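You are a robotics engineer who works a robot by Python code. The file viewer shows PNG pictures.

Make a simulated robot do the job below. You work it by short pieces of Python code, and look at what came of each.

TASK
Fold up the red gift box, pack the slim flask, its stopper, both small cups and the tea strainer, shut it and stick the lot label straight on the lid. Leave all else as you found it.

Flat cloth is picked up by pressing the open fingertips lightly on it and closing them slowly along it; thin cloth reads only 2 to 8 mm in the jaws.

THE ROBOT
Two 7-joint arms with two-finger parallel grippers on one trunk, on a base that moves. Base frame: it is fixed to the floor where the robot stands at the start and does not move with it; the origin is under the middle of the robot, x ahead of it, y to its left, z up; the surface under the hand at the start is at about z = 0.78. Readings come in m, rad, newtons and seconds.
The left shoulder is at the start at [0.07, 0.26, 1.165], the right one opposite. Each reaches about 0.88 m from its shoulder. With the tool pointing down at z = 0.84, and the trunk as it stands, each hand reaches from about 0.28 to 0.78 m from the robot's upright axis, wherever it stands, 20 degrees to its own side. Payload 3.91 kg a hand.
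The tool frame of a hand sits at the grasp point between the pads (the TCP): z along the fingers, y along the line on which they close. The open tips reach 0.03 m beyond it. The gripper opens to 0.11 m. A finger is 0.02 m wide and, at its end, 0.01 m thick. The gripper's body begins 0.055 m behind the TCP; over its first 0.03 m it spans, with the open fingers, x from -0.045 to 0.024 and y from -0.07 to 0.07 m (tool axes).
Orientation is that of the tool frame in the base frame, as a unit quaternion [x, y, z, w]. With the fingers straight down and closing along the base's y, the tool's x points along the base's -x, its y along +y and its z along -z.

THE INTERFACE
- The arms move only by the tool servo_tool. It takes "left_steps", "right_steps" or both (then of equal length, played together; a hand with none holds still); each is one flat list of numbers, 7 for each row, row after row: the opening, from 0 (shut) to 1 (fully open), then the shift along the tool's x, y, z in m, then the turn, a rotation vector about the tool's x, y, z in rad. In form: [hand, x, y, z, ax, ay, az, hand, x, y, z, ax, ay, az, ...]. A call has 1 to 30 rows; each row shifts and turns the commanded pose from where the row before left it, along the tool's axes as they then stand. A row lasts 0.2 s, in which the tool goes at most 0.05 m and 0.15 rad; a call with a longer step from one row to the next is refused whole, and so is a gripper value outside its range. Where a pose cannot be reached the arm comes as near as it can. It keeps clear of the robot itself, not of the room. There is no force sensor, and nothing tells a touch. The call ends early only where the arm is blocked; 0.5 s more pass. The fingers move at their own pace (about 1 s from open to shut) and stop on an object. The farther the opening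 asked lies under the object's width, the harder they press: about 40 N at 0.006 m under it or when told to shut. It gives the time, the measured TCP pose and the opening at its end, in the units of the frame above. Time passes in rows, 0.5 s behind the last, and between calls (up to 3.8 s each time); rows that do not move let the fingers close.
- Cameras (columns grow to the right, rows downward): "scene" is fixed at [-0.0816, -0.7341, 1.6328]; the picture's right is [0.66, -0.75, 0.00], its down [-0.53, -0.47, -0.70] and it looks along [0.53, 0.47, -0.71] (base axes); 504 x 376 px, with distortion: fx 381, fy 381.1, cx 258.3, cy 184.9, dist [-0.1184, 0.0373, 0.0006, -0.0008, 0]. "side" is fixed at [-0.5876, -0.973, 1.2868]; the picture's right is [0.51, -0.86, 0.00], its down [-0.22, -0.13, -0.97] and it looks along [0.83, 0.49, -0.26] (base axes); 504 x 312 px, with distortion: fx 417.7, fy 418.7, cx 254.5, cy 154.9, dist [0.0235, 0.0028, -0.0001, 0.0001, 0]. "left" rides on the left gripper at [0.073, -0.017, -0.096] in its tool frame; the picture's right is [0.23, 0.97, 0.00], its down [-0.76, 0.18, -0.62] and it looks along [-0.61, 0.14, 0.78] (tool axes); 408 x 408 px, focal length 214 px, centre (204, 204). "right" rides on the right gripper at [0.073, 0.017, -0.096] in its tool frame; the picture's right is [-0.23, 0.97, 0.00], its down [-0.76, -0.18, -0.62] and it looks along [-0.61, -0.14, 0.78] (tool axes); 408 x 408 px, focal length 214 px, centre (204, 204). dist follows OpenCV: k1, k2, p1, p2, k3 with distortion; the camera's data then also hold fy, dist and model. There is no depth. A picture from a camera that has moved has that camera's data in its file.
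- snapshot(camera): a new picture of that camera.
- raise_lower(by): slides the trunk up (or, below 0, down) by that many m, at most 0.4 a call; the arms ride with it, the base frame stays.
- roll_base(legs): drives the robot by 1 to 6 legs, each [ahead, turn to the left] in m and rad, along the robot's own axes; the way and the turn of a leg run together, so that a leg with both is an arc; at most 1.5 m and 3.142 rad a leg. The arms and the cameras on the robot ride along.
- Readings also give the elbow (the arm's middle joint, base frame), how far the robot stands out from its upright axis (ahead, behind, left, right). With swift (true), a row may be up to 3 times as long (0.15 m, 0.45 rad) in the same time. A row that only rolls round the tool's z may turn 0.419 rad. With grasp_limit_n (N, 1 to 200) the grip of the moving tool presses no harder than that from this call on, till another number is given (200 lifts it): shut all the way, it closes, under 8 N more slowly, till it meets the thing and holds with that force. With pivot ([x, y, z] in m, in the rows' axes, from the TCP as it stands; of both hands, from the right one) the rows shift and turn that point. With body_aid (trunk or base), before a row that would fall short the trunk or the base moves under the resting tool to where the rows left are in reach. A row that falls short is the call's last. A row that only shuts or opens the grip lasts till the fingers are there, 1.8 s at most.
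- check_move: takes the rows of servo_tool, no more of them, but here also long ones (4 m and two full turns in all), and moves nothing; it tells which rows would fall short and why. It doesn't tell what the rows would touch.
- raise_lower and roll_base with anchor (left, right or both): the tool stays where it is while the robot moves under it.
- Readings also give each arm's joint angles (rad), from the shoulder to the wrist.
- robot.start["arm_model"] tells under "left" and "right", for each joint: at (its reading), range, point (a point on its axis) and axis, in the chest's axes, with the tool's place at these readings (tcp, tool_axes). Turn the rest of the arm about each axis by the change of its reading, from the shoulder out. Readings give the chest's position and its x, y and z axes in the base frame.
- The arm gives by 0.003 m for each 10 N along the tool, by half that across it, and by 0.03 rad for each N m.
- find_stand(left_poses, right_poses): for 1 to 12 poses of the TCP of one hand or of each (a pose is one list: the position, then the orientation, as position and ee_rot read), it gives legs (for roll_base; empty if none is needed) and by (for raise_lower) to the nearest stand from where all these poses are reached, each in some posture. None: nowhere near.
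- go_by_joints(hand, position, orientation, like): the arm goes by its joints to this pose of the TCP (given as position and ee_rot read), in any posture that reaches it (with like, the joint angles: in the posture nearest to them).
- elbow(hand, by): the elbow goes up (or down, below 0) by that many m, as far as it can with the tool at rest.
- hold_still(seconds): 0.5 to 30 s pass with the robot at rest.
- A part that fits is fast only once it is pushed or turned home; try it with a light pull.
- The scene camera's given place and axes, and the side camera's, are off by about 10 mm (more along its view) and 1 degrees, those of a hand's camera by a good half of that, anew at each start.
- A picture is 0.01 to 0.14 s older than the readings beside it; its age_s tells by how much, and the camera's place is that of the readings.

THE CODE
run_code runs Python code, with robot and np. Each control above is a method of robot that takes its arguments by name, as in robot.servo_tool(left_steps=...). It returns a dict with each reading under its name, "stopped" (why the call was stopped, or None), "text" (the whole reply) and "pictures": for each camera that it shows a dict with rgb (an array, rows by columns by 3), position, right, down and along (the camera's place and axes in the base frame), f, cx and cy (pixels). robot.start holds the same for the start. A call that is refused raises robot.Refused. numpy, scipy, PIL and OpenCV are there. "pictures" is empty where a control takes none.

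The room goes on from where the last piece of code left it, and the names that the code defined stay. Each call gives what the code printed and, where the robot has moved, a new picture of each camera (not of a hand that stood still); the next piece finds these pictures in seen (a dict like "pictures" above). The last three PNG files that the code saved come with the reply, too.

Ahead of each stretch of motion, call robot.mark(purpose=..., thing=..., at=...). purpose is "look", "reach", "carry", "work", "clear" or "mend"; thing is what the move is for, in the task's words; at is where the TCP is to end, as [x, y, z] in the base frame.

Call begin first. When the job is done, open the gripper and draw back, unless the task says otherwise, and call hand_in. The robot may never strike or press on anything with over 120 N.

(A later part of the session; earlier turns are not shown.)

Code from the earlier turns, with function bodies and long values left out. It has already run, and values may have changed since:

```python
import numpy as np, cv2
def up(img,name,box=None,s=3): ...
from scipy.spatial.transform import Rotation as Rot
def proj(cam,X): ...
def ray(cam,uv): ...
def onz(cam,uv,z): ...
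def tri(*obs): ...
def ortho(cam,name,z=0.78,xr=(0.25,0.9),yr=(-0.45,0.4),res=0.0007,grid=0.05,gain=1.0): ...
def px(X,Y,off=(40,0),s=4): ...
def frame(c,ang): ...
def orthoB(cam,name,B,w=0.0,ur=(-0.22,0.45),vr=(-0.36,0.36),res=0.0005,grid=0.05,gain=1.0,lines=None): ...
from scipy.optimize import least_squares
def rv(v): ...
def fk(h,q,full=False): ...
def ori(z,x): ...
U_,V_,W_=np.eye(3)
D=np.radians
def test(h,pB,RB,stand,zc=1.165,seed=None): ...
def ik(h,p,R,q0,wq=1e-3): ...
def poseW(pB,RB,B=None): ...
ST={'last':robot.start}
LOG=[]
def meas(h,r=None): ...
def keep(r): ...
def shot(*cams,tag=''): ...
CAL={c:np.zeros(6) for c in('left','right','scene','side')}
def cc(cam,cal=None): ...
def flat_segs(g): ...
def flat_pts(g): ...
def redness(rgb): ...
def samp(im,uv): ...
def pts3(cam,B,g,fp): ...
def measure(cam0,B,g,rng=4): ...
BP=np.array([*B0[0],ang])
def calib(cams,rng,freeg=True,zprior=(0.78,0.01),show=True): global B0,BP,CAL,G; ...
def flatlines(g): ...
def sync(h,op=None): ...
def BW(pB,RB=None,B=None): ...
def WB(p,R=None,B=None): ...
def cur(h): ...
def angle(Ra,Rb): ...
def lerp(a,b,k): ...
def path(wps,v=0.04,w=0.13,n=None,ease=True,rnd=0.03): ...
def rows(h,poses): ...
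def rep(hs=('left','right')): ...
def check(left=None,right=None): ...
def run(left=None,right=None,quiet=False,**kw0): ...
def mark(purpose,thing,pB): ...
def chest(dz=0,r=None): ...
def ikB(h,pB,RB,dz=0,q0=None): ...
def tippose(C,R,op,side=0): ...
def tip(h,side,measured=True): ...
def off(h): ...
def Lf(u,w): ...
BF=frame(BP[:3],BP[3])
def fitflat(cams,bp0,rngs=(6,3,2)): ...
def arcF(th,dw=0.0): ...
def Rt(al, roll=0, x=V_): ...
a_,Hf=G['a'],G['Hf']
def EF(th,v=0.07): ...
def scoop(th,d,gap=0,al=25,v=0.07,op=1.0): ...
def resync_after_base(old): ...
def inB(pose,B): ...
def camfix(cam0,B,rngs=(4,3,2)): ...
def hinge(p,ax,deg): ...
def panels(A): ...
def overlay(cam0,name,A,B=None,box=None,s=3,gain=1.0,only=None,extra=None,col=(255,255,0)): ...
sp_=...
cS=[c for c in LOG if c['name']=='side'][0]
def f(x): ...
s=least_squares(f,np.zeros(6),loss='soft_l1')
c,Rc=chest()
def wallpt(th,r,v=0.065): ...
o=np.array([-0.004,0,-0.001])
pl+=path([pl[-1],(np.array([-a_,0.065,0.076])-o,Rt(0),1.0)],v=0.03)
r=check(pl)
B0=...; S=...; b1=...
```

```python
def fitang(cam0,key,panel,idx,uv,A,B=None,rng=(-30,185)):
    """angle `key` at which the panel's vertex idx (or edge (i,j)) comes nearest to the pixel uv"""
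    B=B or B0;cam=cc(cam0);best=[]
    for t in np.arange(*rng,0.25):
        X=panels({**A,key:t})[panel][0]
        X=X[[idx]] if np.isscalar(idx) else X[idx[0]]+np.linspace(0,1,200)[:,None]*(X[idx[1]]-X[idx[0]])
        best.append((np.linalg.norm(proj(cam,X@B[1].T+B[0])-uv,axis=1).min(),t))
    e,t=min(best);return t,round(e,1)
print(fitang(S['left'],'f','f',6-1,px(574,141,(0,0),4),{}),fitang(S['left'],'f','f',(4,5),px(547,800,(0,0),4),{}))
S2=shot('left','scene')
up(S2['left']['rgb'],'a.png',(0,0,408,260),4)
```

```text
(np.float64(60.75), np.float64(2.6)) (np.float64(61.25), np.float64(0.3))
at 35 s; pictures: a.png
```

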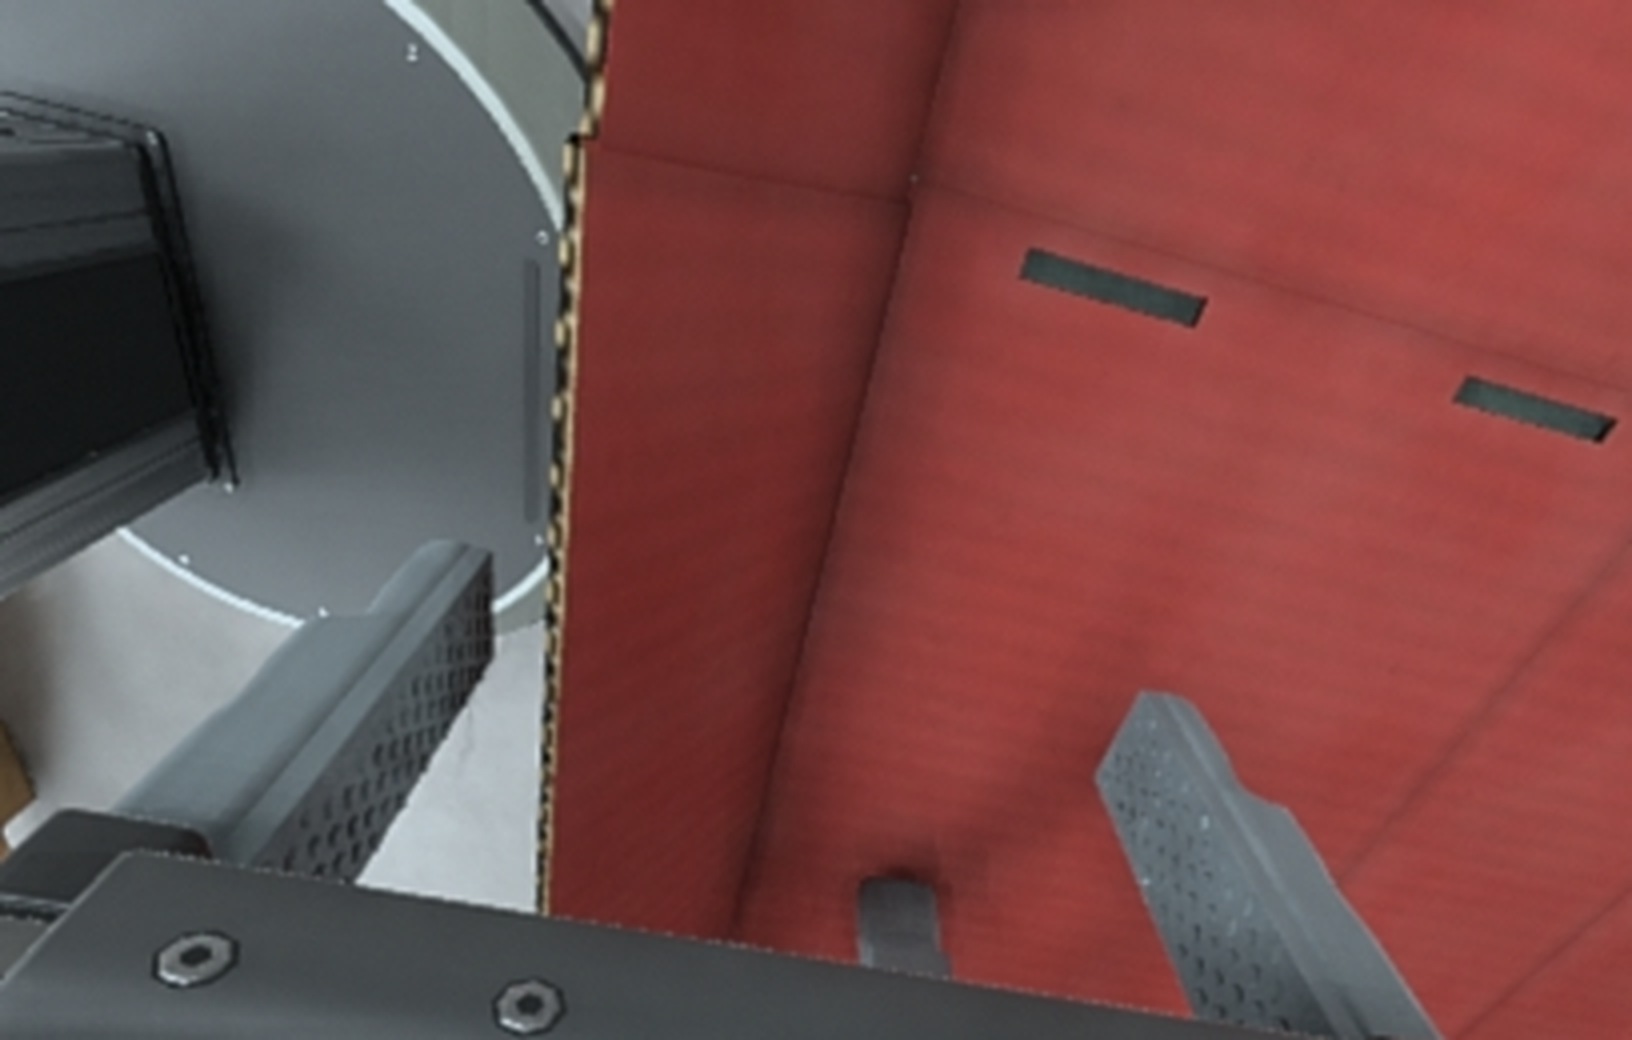

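```python
def g2pose(gam,psi,v=0.06,r=0.076,dr=0.0,op=0.0):
    F=np.array([a_-(2*a_-dr)*np.cos(D(gam)),v,0.001+(2*a_-dr)*np.sin(D(gam))])
    return (F+r*np.array([-np.cos(D(psi)),0,np.sin(D(psi))]),Rt(90-psi),op)
print('robot',WB(np.r_[ST['last']['robot x, y, heading'][:2],0.78],B=BF))
for s in(0.155,0.17,0.185):
    bt=np.r_[BW([-s,0,0],B=BF),BP[3]];BT=frame(bt[:3],bt[3]);print('s',s)
    q=ST['last']['left_joint angles']
    for gam,psi in((0,90),(30,90),(60,90),(90,95),(120,105),(140,105),(140,115),(140,125),(150,115)):
        p=inB(g2pose(gam,psi),BT);q,e1,e2=ikB('left',p[0],p[1],0,q);print('  ',gam,psi,np.round(q,2),round(e1,3))
    p=inB(([0.15,-0.075,0.03],ori(-W_,U_),0.8),BT);print('  B',ikB('right',p[0],p[1],0,[1.6,-0.2,-2.3,1.3,-0.8,0.2,0]))
```

```text
robot [-5.52926226e-01 -6.92561584e-02  1.63348075e-05]
s 0.155
   0 90 [ 1.52  0.17 -2.15  2.28 -1.13 -0.41  2.03] 0.0
   30 90 [ 1.74  0.21 -2.05  2.37 -1.14 -0.19  2.09] 0.0
   60 90 [ 1.88  0.3  -1.97  2.24 -1.15  0.05  1.9 ] 0.0
   90 95 [ 1.92  0.28 -2.02  1.84 -1.15  0.32  1.53] 0.0
   120 105 [ 1.86  0.04 -2.32  1.18 -1.1   0.77  1.12] 0.0
   140 105 [ 1.74 -0.11 -2.55  0.83 -1.01  0.98  1.02] 0.0
   140 115 [ 1.66 -0.14 -2.55  0.66 -1.22  1.1   0.8 ] 0.027
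   140 125 [ 1.66 -0.12 -2.55  0.71 -1.2   1.17  0.82] 0.056
   150 115 [ 1.62 -0.14 -2.55  0.62 -1.17  1.07  0.81] 0.036
  B (array([ 1.53729801, -0.21429149, -2.3965684 ,  1.1261184 , -0.79294889,
        0.28941216, -0.10266708]), np.float64(2.008709123820248e-06), np.float64(5.379203492155488e-06))
s 0.17
   0 90 [ 1.52  0.14 -2.17  2.32 -1.14 -0.44  2.1 ] 0.0
   30 90 [ 1.74  0.18 -2.05  2.42 -1.14 -0.22  2.15] 0.0
   60 90 [ 1.89  0.29 -1.98  2.29 -1.14  0.03  1.96] 0.0
   90 95 [ 1.92  0.29 -2.01  1.9  -1.14  0.3   1.59] 0.0
   120 105 [ 1.86  0.08 -2.27  1.27 -1.11  0.71  1.17] 0.0
   140 105 [ 1.76 -0.06 -2.46  0.96 -1.03  0.88  1.06] 0.0
   140 115 [ 1.66 -0.15 -2.55  0.67 -1.24  1.11  0.79] 0.019
   140 125 [ 1.66 -0.12 -2.55  0.72 -1.22  1.17  0.8 ] 0.049
   150 115 [ 1.62 -0.15 -2.55  0.63 -1.19  1.08  0.81] 0.028
  B (array([ 1.54646128, -0.19784284, -2.37610442,  1.20291961, -0.7987203 ,
        0.23906064, -0.06821675]), np.float64(1.074222699711511e-06), np.float64(2.719065054195128e-06))
s 0.185
   0 90 [ 1.51  0.11 -2.18  2.36 -1.15 -0.47  2.17] 0.0
   30 90 [ 1.74  0.15 -2.06  2.47 -1.14 -0.24  2.23] 0.0
   60 90 [ 1.9   0.27 -1.98  2.34 -1.13  0.02  2.02] 0.0
   90 95 [ 1.93  0.3  -2.01  1.97 -1.13  0.28  1.64] 0.0
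   120 105 [ 1.87  0.11 -2.23  1.36 -1.11  0.66  1.22] 0.0
   140 105 [ 1.78 -0.01 -2.38  1.06 -1.05  0.79  1.09] 0.0
   140 115 [ 1.66 -0.15 -2.55  0.69 -1.26  1.11  0.78] 0.012
   140 125 [ 1.66 -0.12 -2.55  0.74 -1.24  1.18  0.79] 0.041
   150 115 [ 1.62 -0.15 -2.55  0.64 -1.21  1.08  0.8 ] 0.021
  B (array([ 1.55374625, -0.18470359, -2.36016171,  1.27426732, -0.80341429,
        0.19295634, -0.03263017]), np.float64(3.5111743783581993e-07), np.float64(6.021554518379476e-07))
at 35 s; pictures: none, as the robot has not moved
```

```python
c0=cur('left')
mark('work','red gift box front wall',c0[0])
run([(c0[0],c0[1],0.0)])
S=shot('left','scene');b1=fitflat([S['scene']],b1);B0=frame(b1[:3],b1[3])
print(cur('left'))
up(S['left']['rgb'],'a.png',(0,0,408,260),3)
```

```text
NOTE ["left joints allow a turn about the tool's z of: [2.793, -1.222]"]
left t 36.3 at [-0.0811  0.0657  0.0775] off mm [-2.9  0.9  0.5] rot off [ 0.001 -0.003 -0.007] width 0.0026 q [ 1.56  0.26 -2.13  2.11 -1.09 -0.29  1.76]
fit [('scene', 113)] shift in start frame [-0.096   0.0001  0.    ] turn -1.34
(array([-0.07835501,  0.06486953,  0.077     ]), array([[-0.00562993,  0.99998415,  0.        ],
       [ 0.99998415,  0.00562993,  0.        ],
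       [ 0.        ,  0.        , -1.        ]]), 0.0)
at 36 s; pictures: scene, left, side, a.png
```

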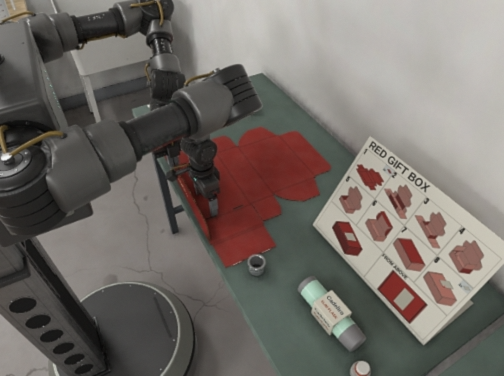

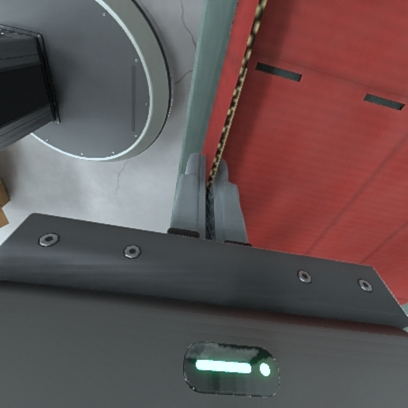

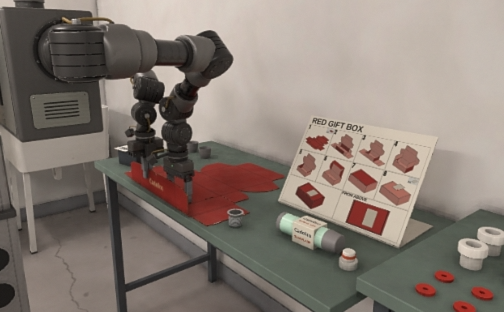

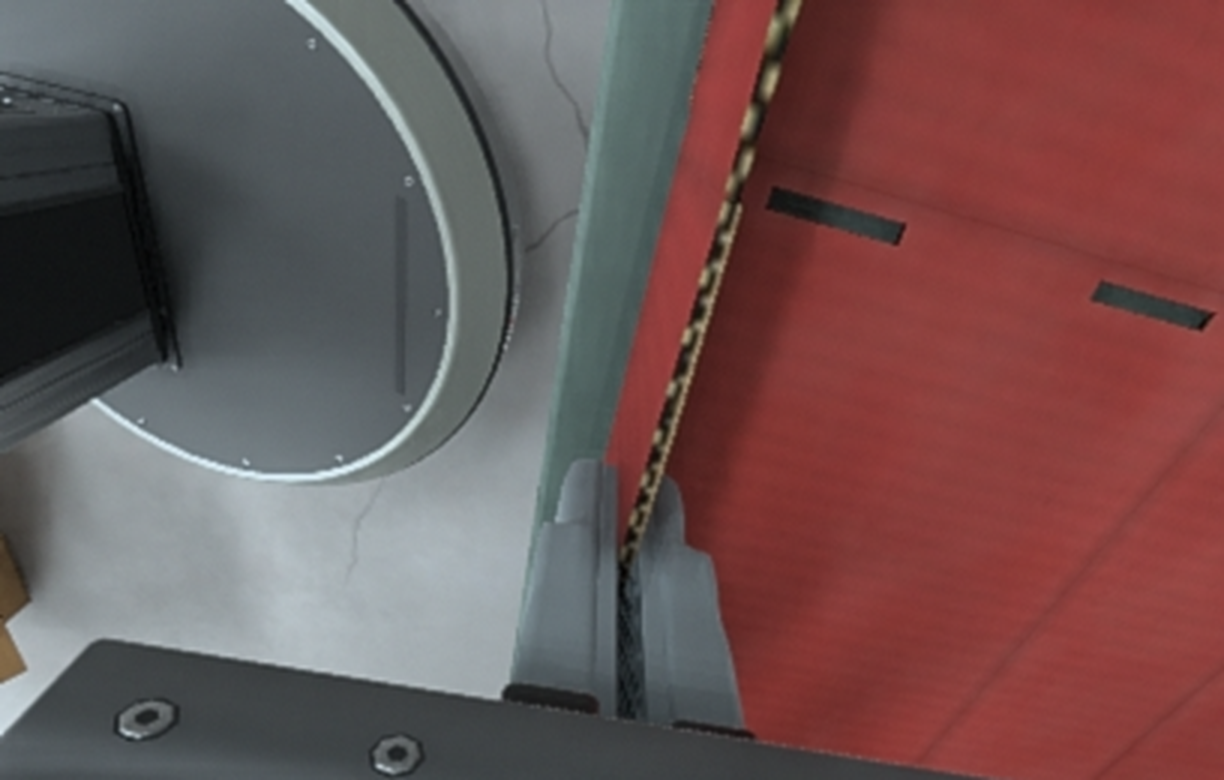

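```python
bt=np.r_[BW([-0.170,0,0],B=BF),BP[3]];BT=frame(bt[:3],bt[3])
A0=cur('left');RB=ori(-W_,U_)
cr=cur('right');goal=inB(([0.145,-0.075,0.062],RB,0.8),BT)
# the right wrist has to turn clockwise (seen from above) by half a turn
dyaw=Rot.from_matrix(goal[1]@cr[1].T).as_rotvec()[2];dyaw=dyaw-2*np.pi if dyaw>0 else dyaw
print(dyaw)
N=10;sp=np.ones(N);sp[0]=sp[-1]=0.4;ks=np.cumsum(sp)/sp.sum()
p0=cr[0]+[0,0,0.04]
pr=[(cr[0]+[0,0,0.018],cr[1],0.8)];pl=[A0]
for k in ks:
    kp=min(1,k*1.5)
    pr.append((p0+(goal[0]-p0)*kp,rv([0,0,dyaw*k])@cr[1],0.8))
    b=b1+(bt-b1)*min(1,k*1.2);pl.append(inB(A0,frame(b[:3],b[3])))
pr+=[inB(([0.145,-0.075,w],RB,0.8),BT) for w in(0.042,0.031,0.026)]
r=check(pl,pr)
if 'short' not in r['text']:
    mark('reach','red gift box back wall',pr[-1][0])
    run(pl,pr)
    S=shot('left','right','scene','side')
    b1=fitflat([S['scene']],bt);B0=frame(b1[:3],b1[3]);rep()
    overlay(S['left'],'a.png',dict(f=90),box=(0,0,408,260),s=3,gain=1.3)
    overlay(S['right'],'b.png',dict(f=90),box=(0,0,408,260),s=3)
    overlay(S['scene'],'c.png',dict(f=90),box=(110,110,350,300),s=5,gain=1.3)
```

```text
-3.196534902660202
CHECK: every row is in reach
Traceback (most recent call last):
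  File "code36", line 19, in <module>
    run(pl,pr)
    ~~~^^^^^^^
  File "code9", line 68, in run
    r=keep(robot.servo_tool(**kw))
           ~~~~~~~~~~~~~~~~^^^^^^
Refused: row 3 steps farther than a row can; nothing moved
at 36 s; pictures: scene, side
```

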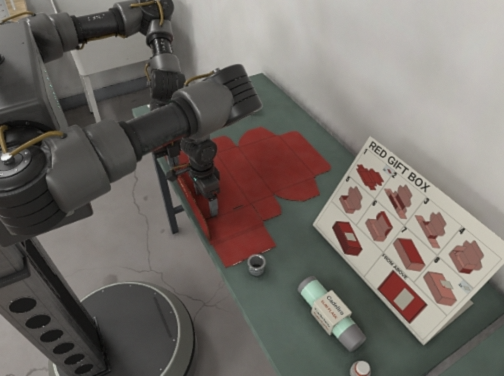

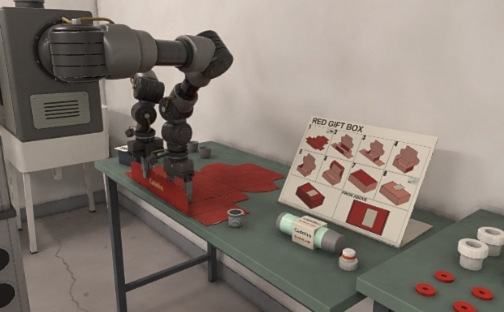

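```python
N=13;sp=np.ones(N);sp[0]=sp[-1]=0.4;ks=np.cumsum(sp)/sp.sum()
pr=[(cr[0]+[0,0,0.018],cr[1],0.8)];pl=[A0]
for k in ks:
    kp=min(1,k*1.5);q=p0+(goal[0]-p0)*kp
    q[2]-=0.012*max(0,(k-0.7)/0.3)
    pr.append((q,rv([0,0,dyaw*k])@cr[1],0.8))
    b=b1+(bt-b1)*min(1,k*1.2);pl.append(inB(A0,frame(b[:3],b[3])))
pr+=[inB(([0.145,-0.075,w],RB,0.8),BT) for w in(0.038,0.030,0.026)]
r=check(pl,pr)
if 'short' not in r['text']:
    mark('reach','red gift box back wall',pr[-1][0])
    run(pl,pr,swift=True)
    S=shot('left','right','scene','side')
    b1=fitflat([S['scene']],bt);B0=frame(b1[:3],b1[3]);rep()
    overlay(S['left'],'a.png',dict(f=90),box=(0,0,408,260),s=3,gain=1.3)
    overlay(S['right'],'b.png',dict(f=90),box=(0,0,408,260),s=3)
    overlay(S['scene'],'c.png',dict(f=90),box=(110,110,350,300),s=5,gain=1.3)
```

```text
CHECK: every row is in reach
NOTE ["left joints allow a turn about the tool's z of: [5.061, -0.873]", "right joints allow a turn about the tool's z of: [3.491, -2.967]"]
left t 40.0 at [-0.1546  0.0608  0.0768] off mm [-0.8 -0.4 -0.2] rot off [ 0.002 -0.008 -0.001] width 0.0025 q [ 1.51  0.16 -2.15  2.33 -1.16 -0.45  2.1 ]
right t 40.0 at [ 0.072  -0.0739  0.033 ] off mm [-0.8 -0.5  7. ] rot off [-0.002 -0.002 -0.004] width 0.0883 q [ 1.31 -0.07 -1.8   1.1  -1.26 -0.14 -0.4 ]
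fit [('scene', 75)] shift in start frame [-0.1672  0.0006  0.    ] turn 0.51
left t 40.0 at [-0.0814  0.0646  0.0768] off mm [-0.8 -0.3 -0.2] rot off [ 0.001 -0.008 -0.001] width 0.0025 q [ 1.51  0.16 -2.15  2.33 -1.16 -0.45  2.1 ]
right t 40.0 at [ 0.1407 -0.0773  0.033 ] off mm [-0.8 -0.4  7. ] rot off [-0.002 -0.002 -0.004] width 0.0883 q [ 1.31 -0.07 -1.8   1.1  -1.26 -0.14 -0.4 ]
at 40 s; pictures: scene, right, left, side, a.png, b.png, c.png
```

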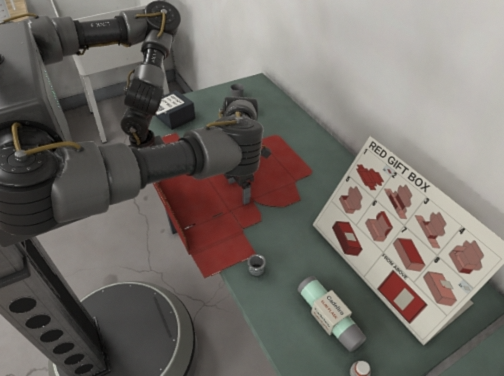

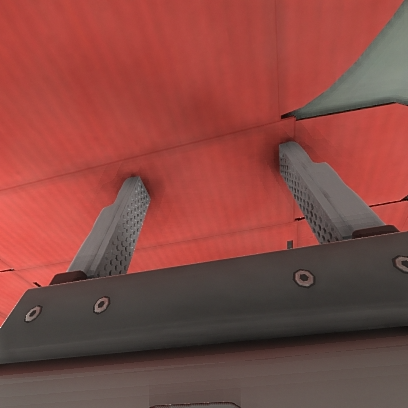

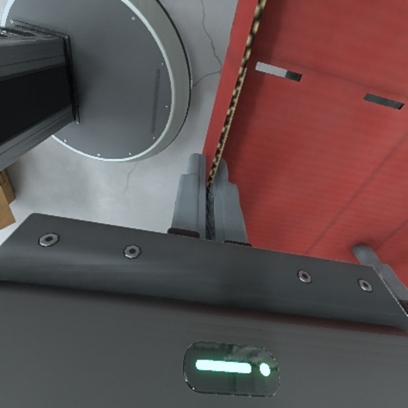

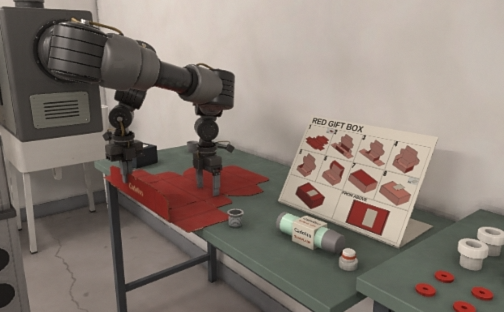

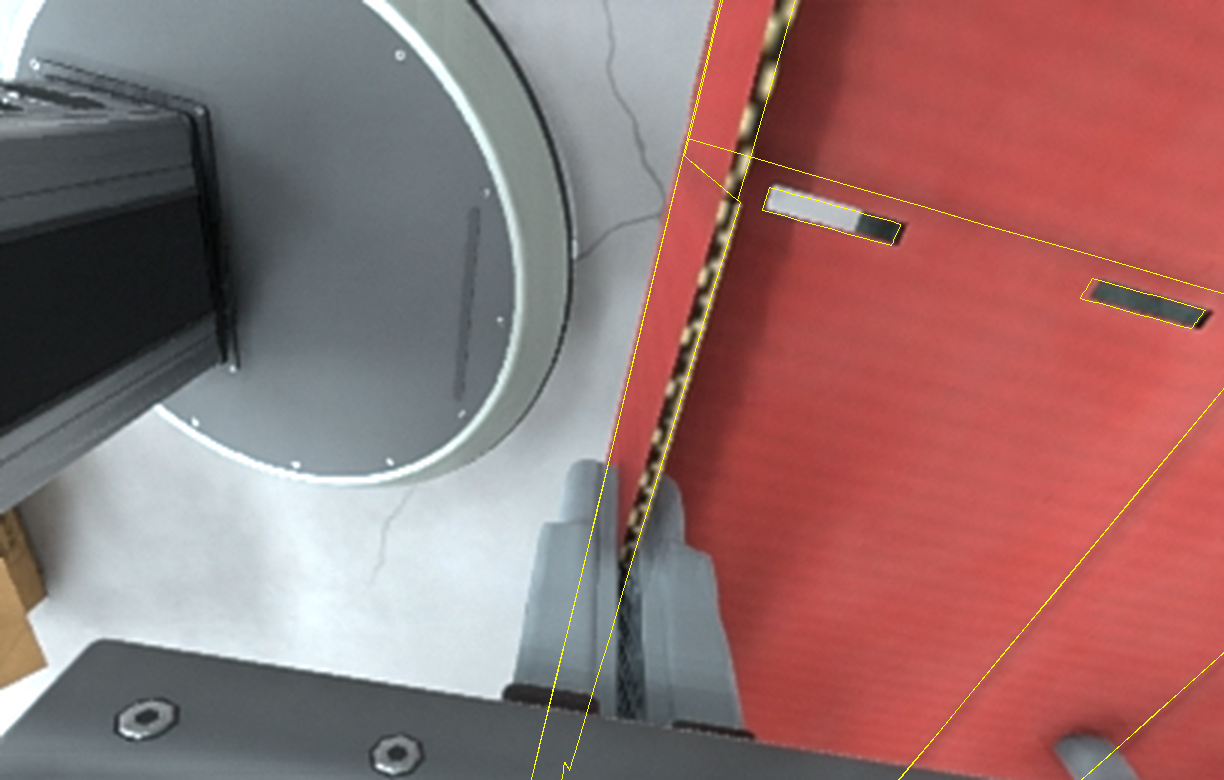

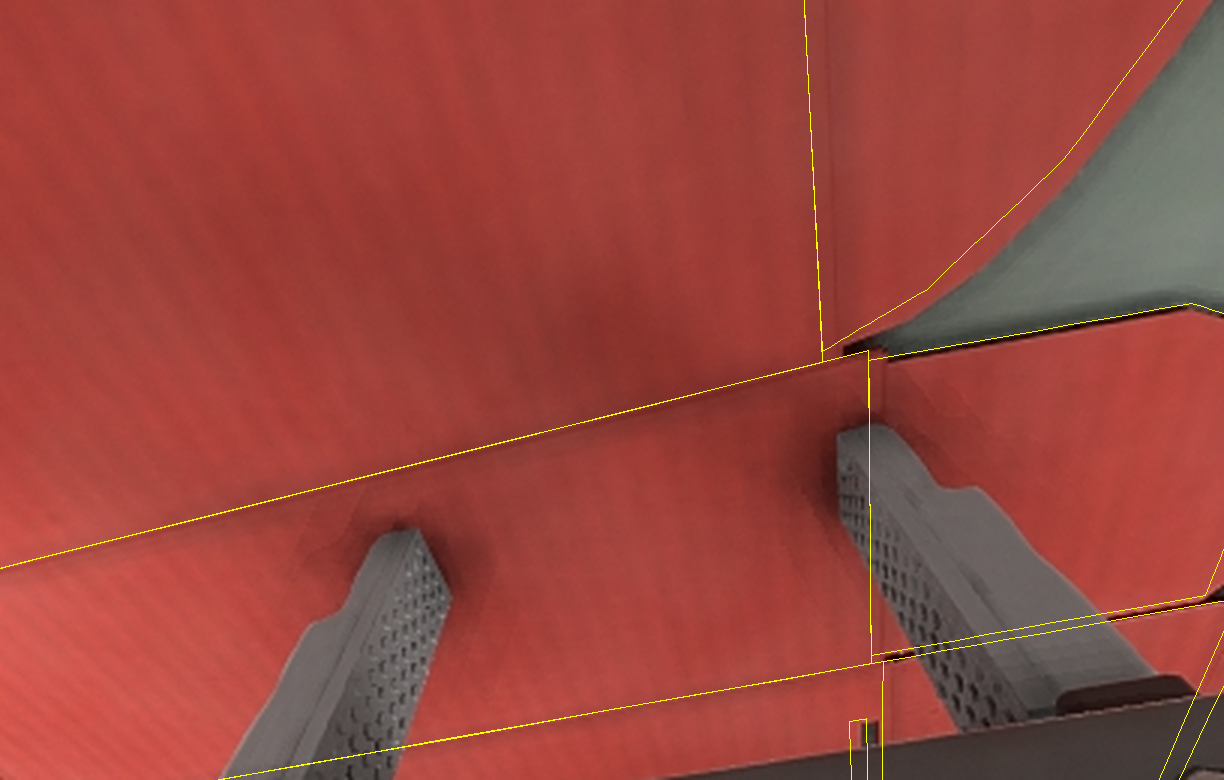

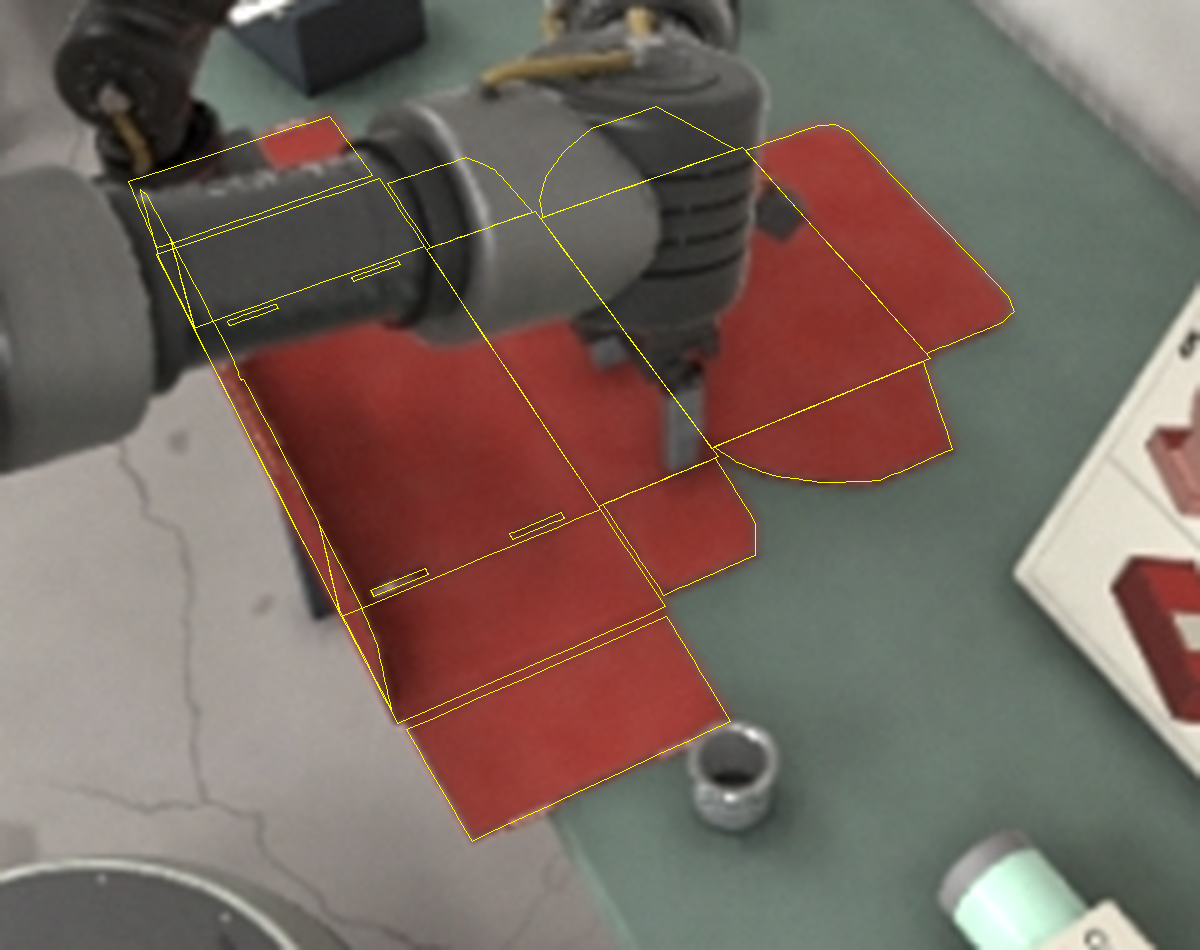

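```python
from matplotlib.path import Path as MP
```

```text
Traceback (most recent call last):
  File "code38", line 2, in <module>
    from matplotlib.path import Path as MP
ModuleNotFoundError: No module named 'matplotlib'
at 40 s; pictures: none, as the robot has not moved
```

```python
_flat=panels({});_smp={}
for n,(X,_) in _flat.items():
    if n.startswith('slot'): continue
    poly=(X[:,:2]*1000).astype(np.float32);pts_=[]
    for p,q in zip(X,np.roll(X,-1,0)):
        m=max(2,int(np.linalg.norm(q-p)/0.006));pts_+=list(p+np.linspace(0,1,m)[:,None]*(q-p))
    lo,hi=X.min(0),X.max(0)
    for x in np.arange(lo[0],hi[0],0.008):
        for y in np.arange(lo[1],hi[1],0.008):
            if cv2.pointPolygonTest(poly,(float(x*1000),float(y*1000)),False)>0: pts_.append([x,y,0.00075])
    _smp[n]=np.c_[np.array(pts_),np.ones(len(pts_))]
def cloud(A): return {n:(_smp[n]@Tm.T)[:,:3] for n,(X,Tm) in panels(A).items() if n in _smp}
def dbox(X,lo,hi):
    d=np.maximum(np.array(lo)-X,X-np.array(hi));return np.linalg.norm(np.maximum(d,0),axis=1)+np.minimum(d.max(1),0)
def dcap(X,p,q,r):
    p,q=np.array(p,float),np.array(q,float);t=np.clip((X-p)@(q-p)/max(1e-9,(q-p)@(q-p)),0,1);return np.linalg.norm(X-p-t[:,None]*(q-p),axis=1)-r
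def parts(h,pose,X,q=None):
    p,R,op=pose;Y=(X-p)@R;o=op*0.055;s=-1 if h=='left' else 1;d={}
    for k,n in((1,'f+'),(-1,'f-')):
        Z=Y*[1,k,1];d[n]=np.minimum(dbox(Z,(-.01,o,0.01),(.01,o+.01,.03)),dbox(Z,(-.011,o,-.055),(.011,o+.016,.01)))
    d['body']=np.minimum(dbox(Y,(-.026,-.07,-.108),(.024,.07,-.055)),dbox(Y,(-.045,-.03,-.108),(.024,.03,-.055)))
    d['cam']=np.minimum(dcap(Y,(.078,s*.018,-.104),(.078,s*.018,-.104),.022),dcap(Y,(.03,s*.007,-.125),(.078,s*.018,-.115),.012))
    d['wrist']=np.minimum(dcap(Y,(0,0,-.145),(0,0,-.19),.04),dcap(Y,(0,0,-.19),(0,0,-.19),.05))
    if q is not None:
        c,Rc=chest();J=WB(fk(h,q,True)[2]@Rc.T+c)
        d['fore']=np.minimum(dcap(X,J[5],J[4],.05),dcap(X,J[4],J[3],.055))
    return d
def clear(h,pose,A,q=None,lim=0.02,extra=None):
    out=[];C=cloud(A);C.update(extra or {})
    for n,X in C.items():
        for k,v in parts(h,pose,X,q).items():
            if v.min()<lim: out.append((round(float(v.min())*1000),k,n))
    return sorted(out)
qR=ST['last']['right_joint angles'];print(WB(ST['last']['right_elbow']))
for g in(30,50,60,70,80,90): print(g,clear('right',(*WB(*meas('right')),0.8),dict(g=g,k=g,f=90-g),qR,0.04))
```

```text
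[ 0.04717525 -0.27402705  0.3736    ]
30 [(2, 'f+', 'ekR'), (2, 'f+', 'k'), (2, 'f-', 'k'), (11, 'f-', 'l'), (12, 'f+', 'l'), (14, 'f+', 'dR')]
50 [(2, 'f+', 'ekR'), (2, 'f+', 'k'), (2, 'f-', 'k'), (11, 'f-', 'l'), (12, 'f+', 'l'), (14, 'f+', 'dR')]
60 [(2, 'f+', 'ekR'), (2, 'f+', 'k'), (2, 'f-', 'k'), (11, 'f-', 'l'), (12, 'f+', 'l'), (14, 'f+', 'dR')]
70 [(2, 'f+', 'ekR'), (2, 'f+', 'k'), (2, 'f-', 'k'), (11, 'f-', 'l'), (12, 'f+', 'l'), (14, 'f+', 'dR')]
80 [(2, 'f+', 'ekR'), (2, 'f+', 'k'), (2, 'f-', 'k'), (11, 'f-', 'l'), (12, 'f+', 'l'), (14, 'f+', 'dR'), (29, 'body', 'base'), (36, 'fore', 'f'), (37, 'wrist', 'f'), (39, 'body', 'sR')]
90 [(2, 'f+', 'ekR'), (2, 'f+', 'k'), (2, 'f-', 'k'), (8, 'fore', 'f'), (9, 'wrist', 'f'), (11, 'f-', 'l'), (12, 'f+', 'l'), (14, 'body', 'base'), (14, 'f+', 'dR'), (21, 'wrist', 'base'), (26, 'body', 'f'), (28, 'fore', 'efR'), (29, 'wrist', 'efR'), (30, 'body', 'sR'), (32, 'fore', 'base'), (37, 'body', 'efR')]
at 40 s; pictures: none, as the robot has not moved
```

```python
A0=cur('left');oA=A0[0]-g2pose(0,90,0.065)[0];print(oA)
def g2(gam,psi,dr=0.0,sh=0.0):
    p=g2pose(gam,psi,0.065,dr=dr);return (p[0]+oA+[sh,0,0],p[1],0.0)
pl=[g2(g,90,dr=0.002*min(1,g/40)) for g in(4,12,22,33,44,55,66,73,76)]
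r=check(pl)
if 'short' not in r['text']:
    mark('work','red gift box back wall',pl[-1][0])
    run(pl);rep(['right'])
    S=shot('left','right','scene','side')
    A=dict(g=76,k=76,f=14)
    overlay(S['left'],'a.png',A,box=(0,0,408,260),s=3,gain=1.3)
    overlay(S['side'],'b.png',A,box=(90,60,300,250),s=6,gain=1.3)
    overlay(S['scene'],'c.png',A,box=(110,90,350,300),s=5,gain=1.3)
```

```text
[ 6.85494964e-04 -1.76865194e-05 -1.63348075e-05]
CHECK: every row is in reach
NOTE ["left joints allow a turn about the tool's z of: [4.712, -1.222]"]
left t 42.3 at [0.037  0.0656 0.2344] off mm [-6.1  0.6  1.7] rot off [ 0.002  0.016 -0.006] width 0.0026 q [ 1.89  0.33 -1.96  2.14 -1.17  0.12  1.78]
right t 42.3 at [ 0.141  -0.0773  0.033 ] off mm [-0.5 -0.4  7. ] rot off [-0.001 -0.004 -0.008] width 0.0883 q [ 1.3  -0.07 -1.81  1.07 -1.25 -0.14 -0.41]
at 42 s; pictures: scene, left, side, a.png, b.png, c.png
```

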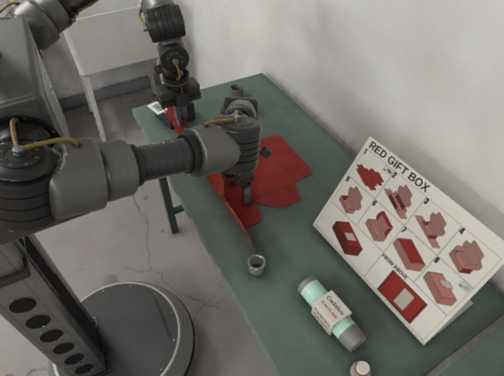

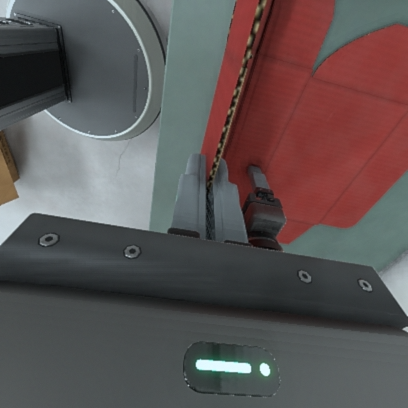

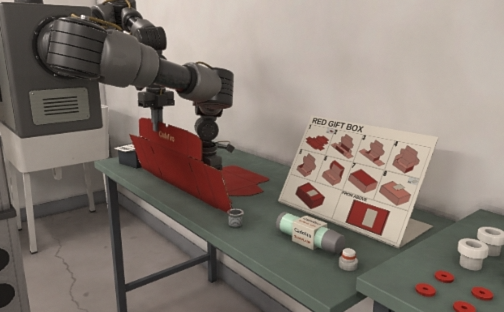

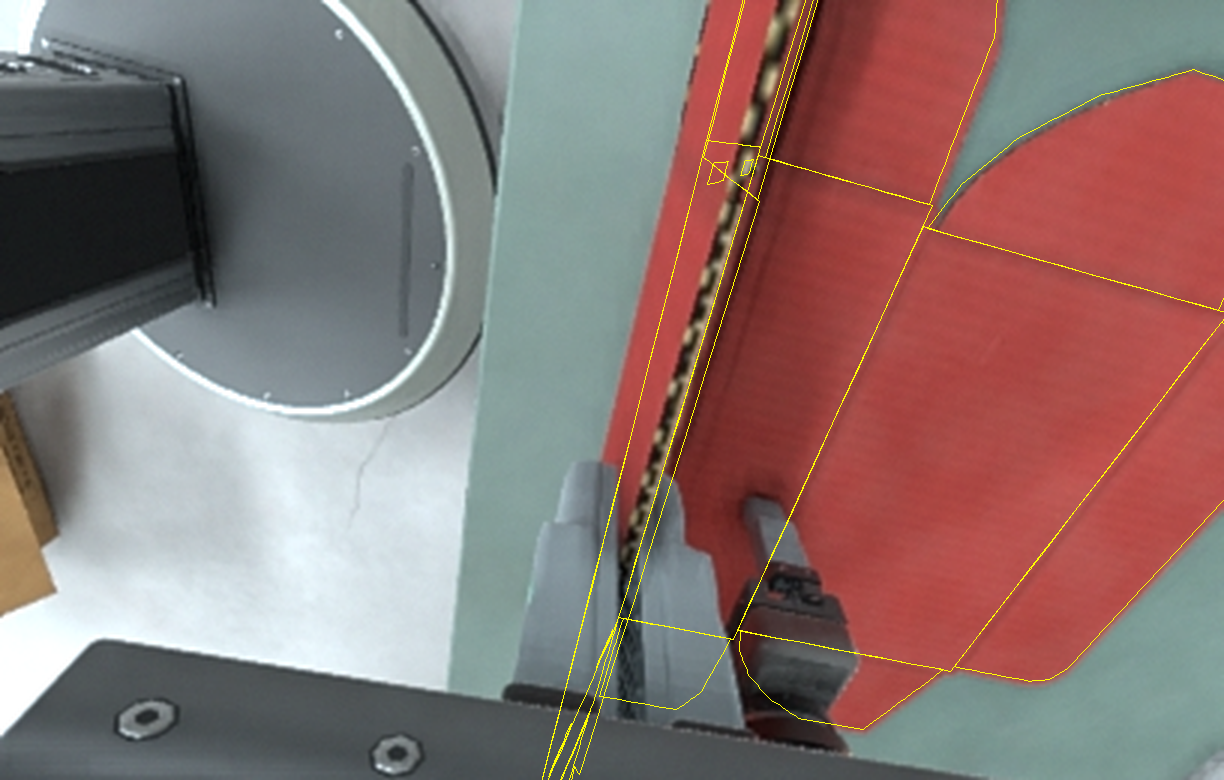

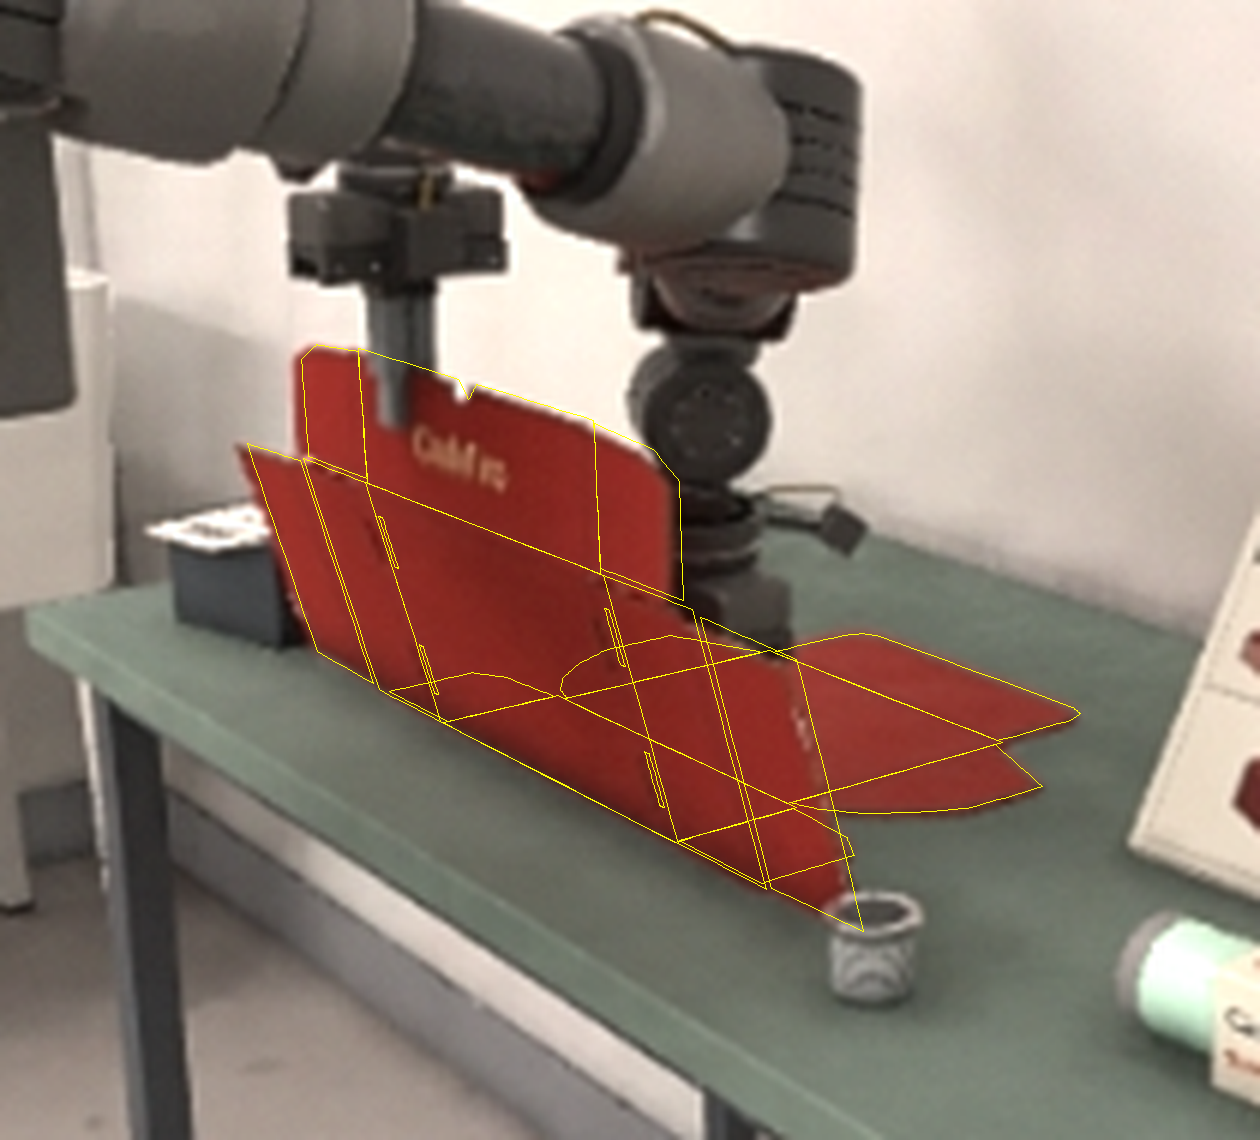

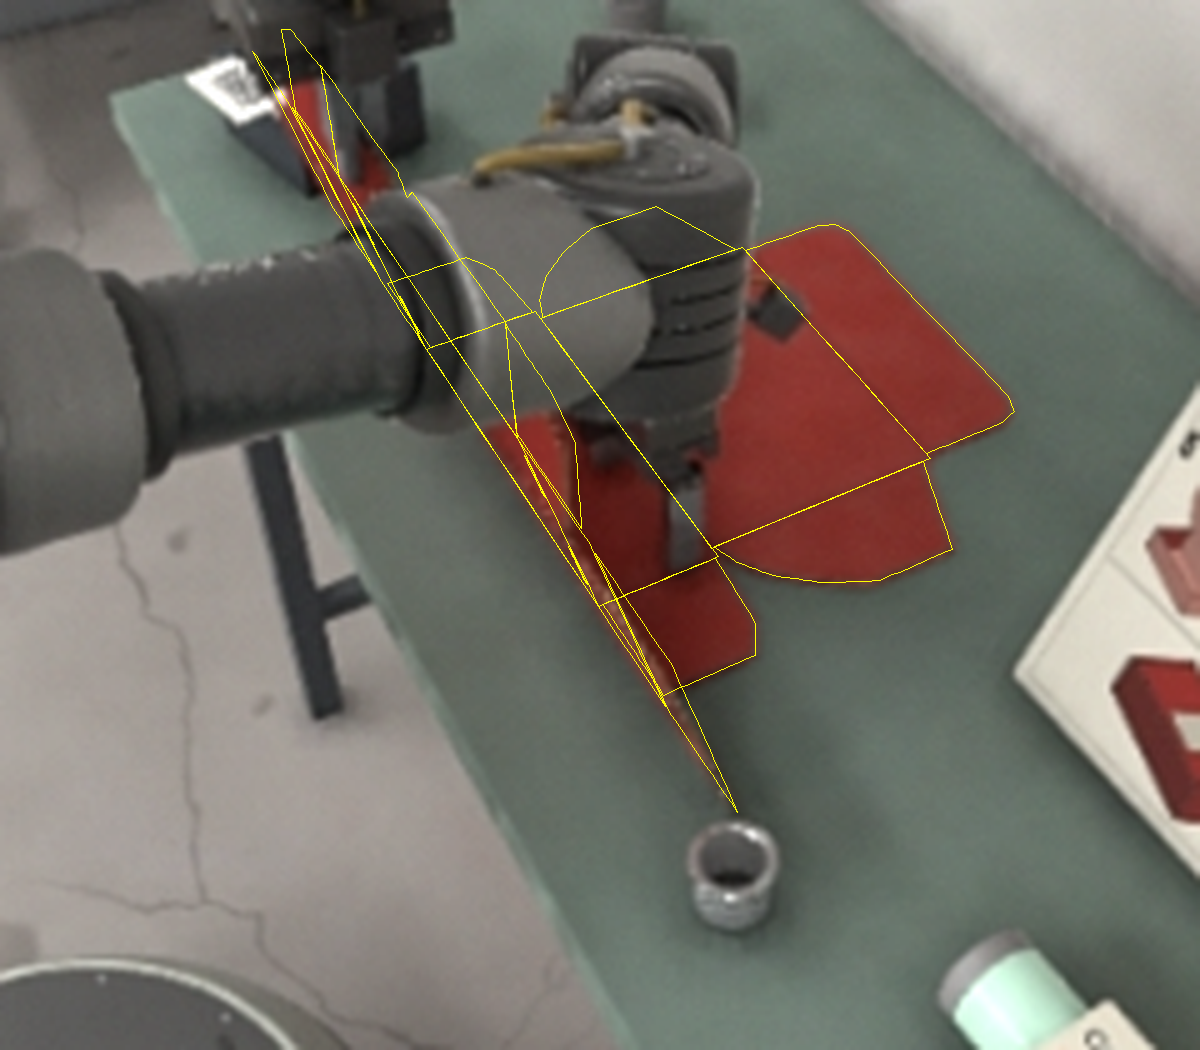

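```python
cr=cur('right');RO=ori(-W_,-V_)
def yaw(deg): return rv([0,0,D(deg)])@ori(-W_,U_)
wpsR=[cr,([0.16,-0.085,0.065],yaw(0),0.7),([0.195,-0.16,0.14],yaw(-15),0.4),([0.17,-0.295,0.235],yaw(-50),0.1),([0.03,-0.315,0.245],yaw(-90),0.0)]
prx=path(wpsR,v=0.04,w=0.14,rnd=0.025)
pr=[cr]*3+prx
gs=[(81,87),(87,84),(91,83),(92,83),(93,84),(96,86),(99,88),(101,90),(102,90),(103,91),(104,92),(106,93),(110,95),(117,99),(124,103),(131,106),(136,108),(138,108)]
pl=[g2(g,psi,dr=min(0.004,0.002+0.001*(i+1))) for i,(g,psi) in enumerate(gs)]
n=max(len(pl),len(pr));print(len(pl),len(pr))
qL=ST['last']['left_joint angles'];qR=ST['last']['right_joint angles']
def armpts(h,pose,q):
    c,Rc=chest();J=WB(fk(h,q,True)[2]@Rc.T+c);p,R,op=pose
    L=[(J[3]+(J[4]-J[3])*t,.055) for t in np.linspace(0,1,8)]+[(J[4]+(J[5]-J[4])*t,.05) for t in(.5,1)]+[(p-R[:,2]*z,.04) for z in(.16,.13)]+[(p-R[:,2]*.08+R[:,1]*y,.033) for y in(-.045,0,.045)]+[(p+R@np.array([.078,0,-.104]),.03)]
    return np.array([x[0] for x in L]),np.array([x[1] for x in L])
def armgap(pL,qL,pR,qR):
    a,ra=armpts('left',pL,qL);b,rb=armpts('right',pR,qR)
    return float((np.linalg.norm(a[:,None]-b[None],axis=2)-ra[:,None]-rb[None]).min())
for i in range(n):
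    L=pl[min(i,len(pl)-1)];Rr=pr[min(i,len(pr)-1)];g,psi=gs[min(i,len(gs)-1)]
    qL,e1,_=ikB('left',L[0],L[1],0,qL);qR,e2,_=ikB('right',Rr[0],Rr[1],0,qR)
    print(i,g,np.round(Rr[0],3),round(e1,3),round(e2,3),'gap %.3f'%armgap(L,qL,Rr,qR),[c for c in clear('right',Rr,dict(g=g,k=g,f=psi-g),qR,0.025) if c[2] not in('k','l','ekR','dR')][:4])
check(pl,pr)
```

```text
18 18
0 81 [ 0.142 -0.077  0.026] 0.0 0.0 gap 0.071 []
1 87 [ 0.142 -0.077  0.026] 0.0 0.0 gap 0.068 [(19, 'body', 'base'), (24, 'fore', 'f'), (24, 'wrist', 'f')]
2 91 [ 0.142 -0.077  0.026] 0.0 0.0 gap 0.066 [(13, 'body', 'base'), (14, 'fore', 'f'), (14, 'wrist', 'f'), (18, 'wrist', 'base')]
3 92 [ 0.149 -0.08   0.043] 0.0 0.0 gap 0.068 [(18, 'body', 'base'), (21, 'body', 'f'), (21, 'fore', 'f'), (21, 'wrist', 'f')]
4 93 [ 0.164 -0.094  0.073] 0.0 0.0 gap 0.083 []
5 96 [ 0.176 -0.119  0.099] 0.0 0.0 gap 0.108 []
6 99 [ 0.188 -0.144  0.124] 0.0 0.0 gap 0.128 []
7 101 [ 0.192 -0.171  0.148] 0.0 0.0 gap 0.147 []
8 102 [ 0.187 -0.201  0.169] 0.0 0.0 gap 0.171 [(19, 'body', 'efR')]
9 103 [ 0.182 -0.23   0.189] 0.0 0.0 gap 0.194 []
10 104 [ 0.177 -0.259  0.21 ] 0.0 0.0 gap 0.216 []
11 106 [ 0.17  -0.287  0.229] 0.0 0.0 gap 0.237 []
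12 110 [ 0.149 -0.298  0.236] 0.0 0.0 gap 0.245 []
13 117 [ 0.123 -0.302  0.238] 0.0 0.0 gap 0.249 []
14 124 [ 0.096 -0.306  0.24 ] 0.0 0.0 gap 0.261 []
15 131 [ 0.07  -0.309  0.242] 0.0 0.0 gap 0.276 []
16 136 [ 0.043 -0.313  0.244] 0.0 0.0 gap 0.291 []
17 138 [ 0.03  -0.315  0.245] 0.0 0.0 gap 0.300 []
CHECK: every row is in reach
at 42 s; pictures: scene, side
```

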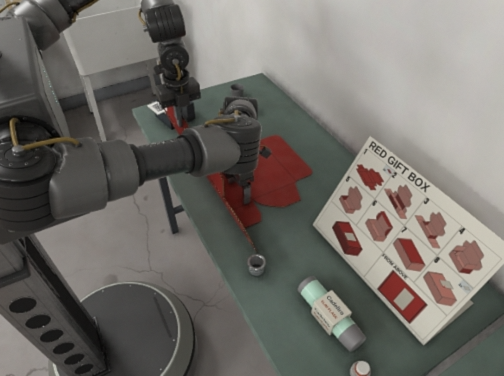

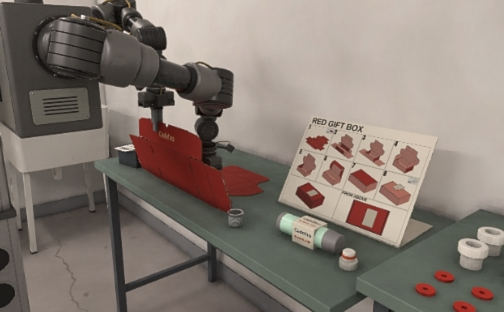

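```python
gs2=gs[:12]+[(108,94),(111,95),(114,97),(117,99),(120,100),(121,101)]
pl=[g2(g,psi,dr=min(0.004,0.002+0.001*(i+1))) for i,(g,psi) in enumerate(gs2)]
mark('work','red gift box back wall',pl[-1][0])
run(pl,pr)
S=shot('left','right','scene','side')
A=dict(g=119,k=119,f=-18)
overlay(S['right'],'a.png',A,box=(0,0,408,260),s=3,gain=1.1)
overlay(S['side'],'b.png',A,box=(90,60,300,250),s=6,gain=1.3)
overlay(S['scene'],'c.png',A,box=(110,90,350,300),s=5,gain=1.3)
```

```text
NOTE ["left joints allow a turn about the tool's z of: [4.363, -1.92]", "right joints allow a turn about the tool's z of: [1.396, -4.538]"]
left t 46.3 at [0.1798 0.0649 0.2183] off mm [ 1.7 -0.1  6.8] rot off [-0.    -0.007 -0.   ] width 0.0026 q [ 1.81  0.17 -2.1   1.35 -1.22  0.51  1.17]
right t 46.3 at [ 0.0281 -0.3155  0.2475] off mm [-1.9 -0.5  2.5] rot off [ 0.007 -0.     0.001] width 0.0002 q [ 1.92  0.65 -1.98  2.27 -1.24  0.09  1.56]
at 46 s; pictures: scene, right, left, side, a.png, b.png, c.png
```

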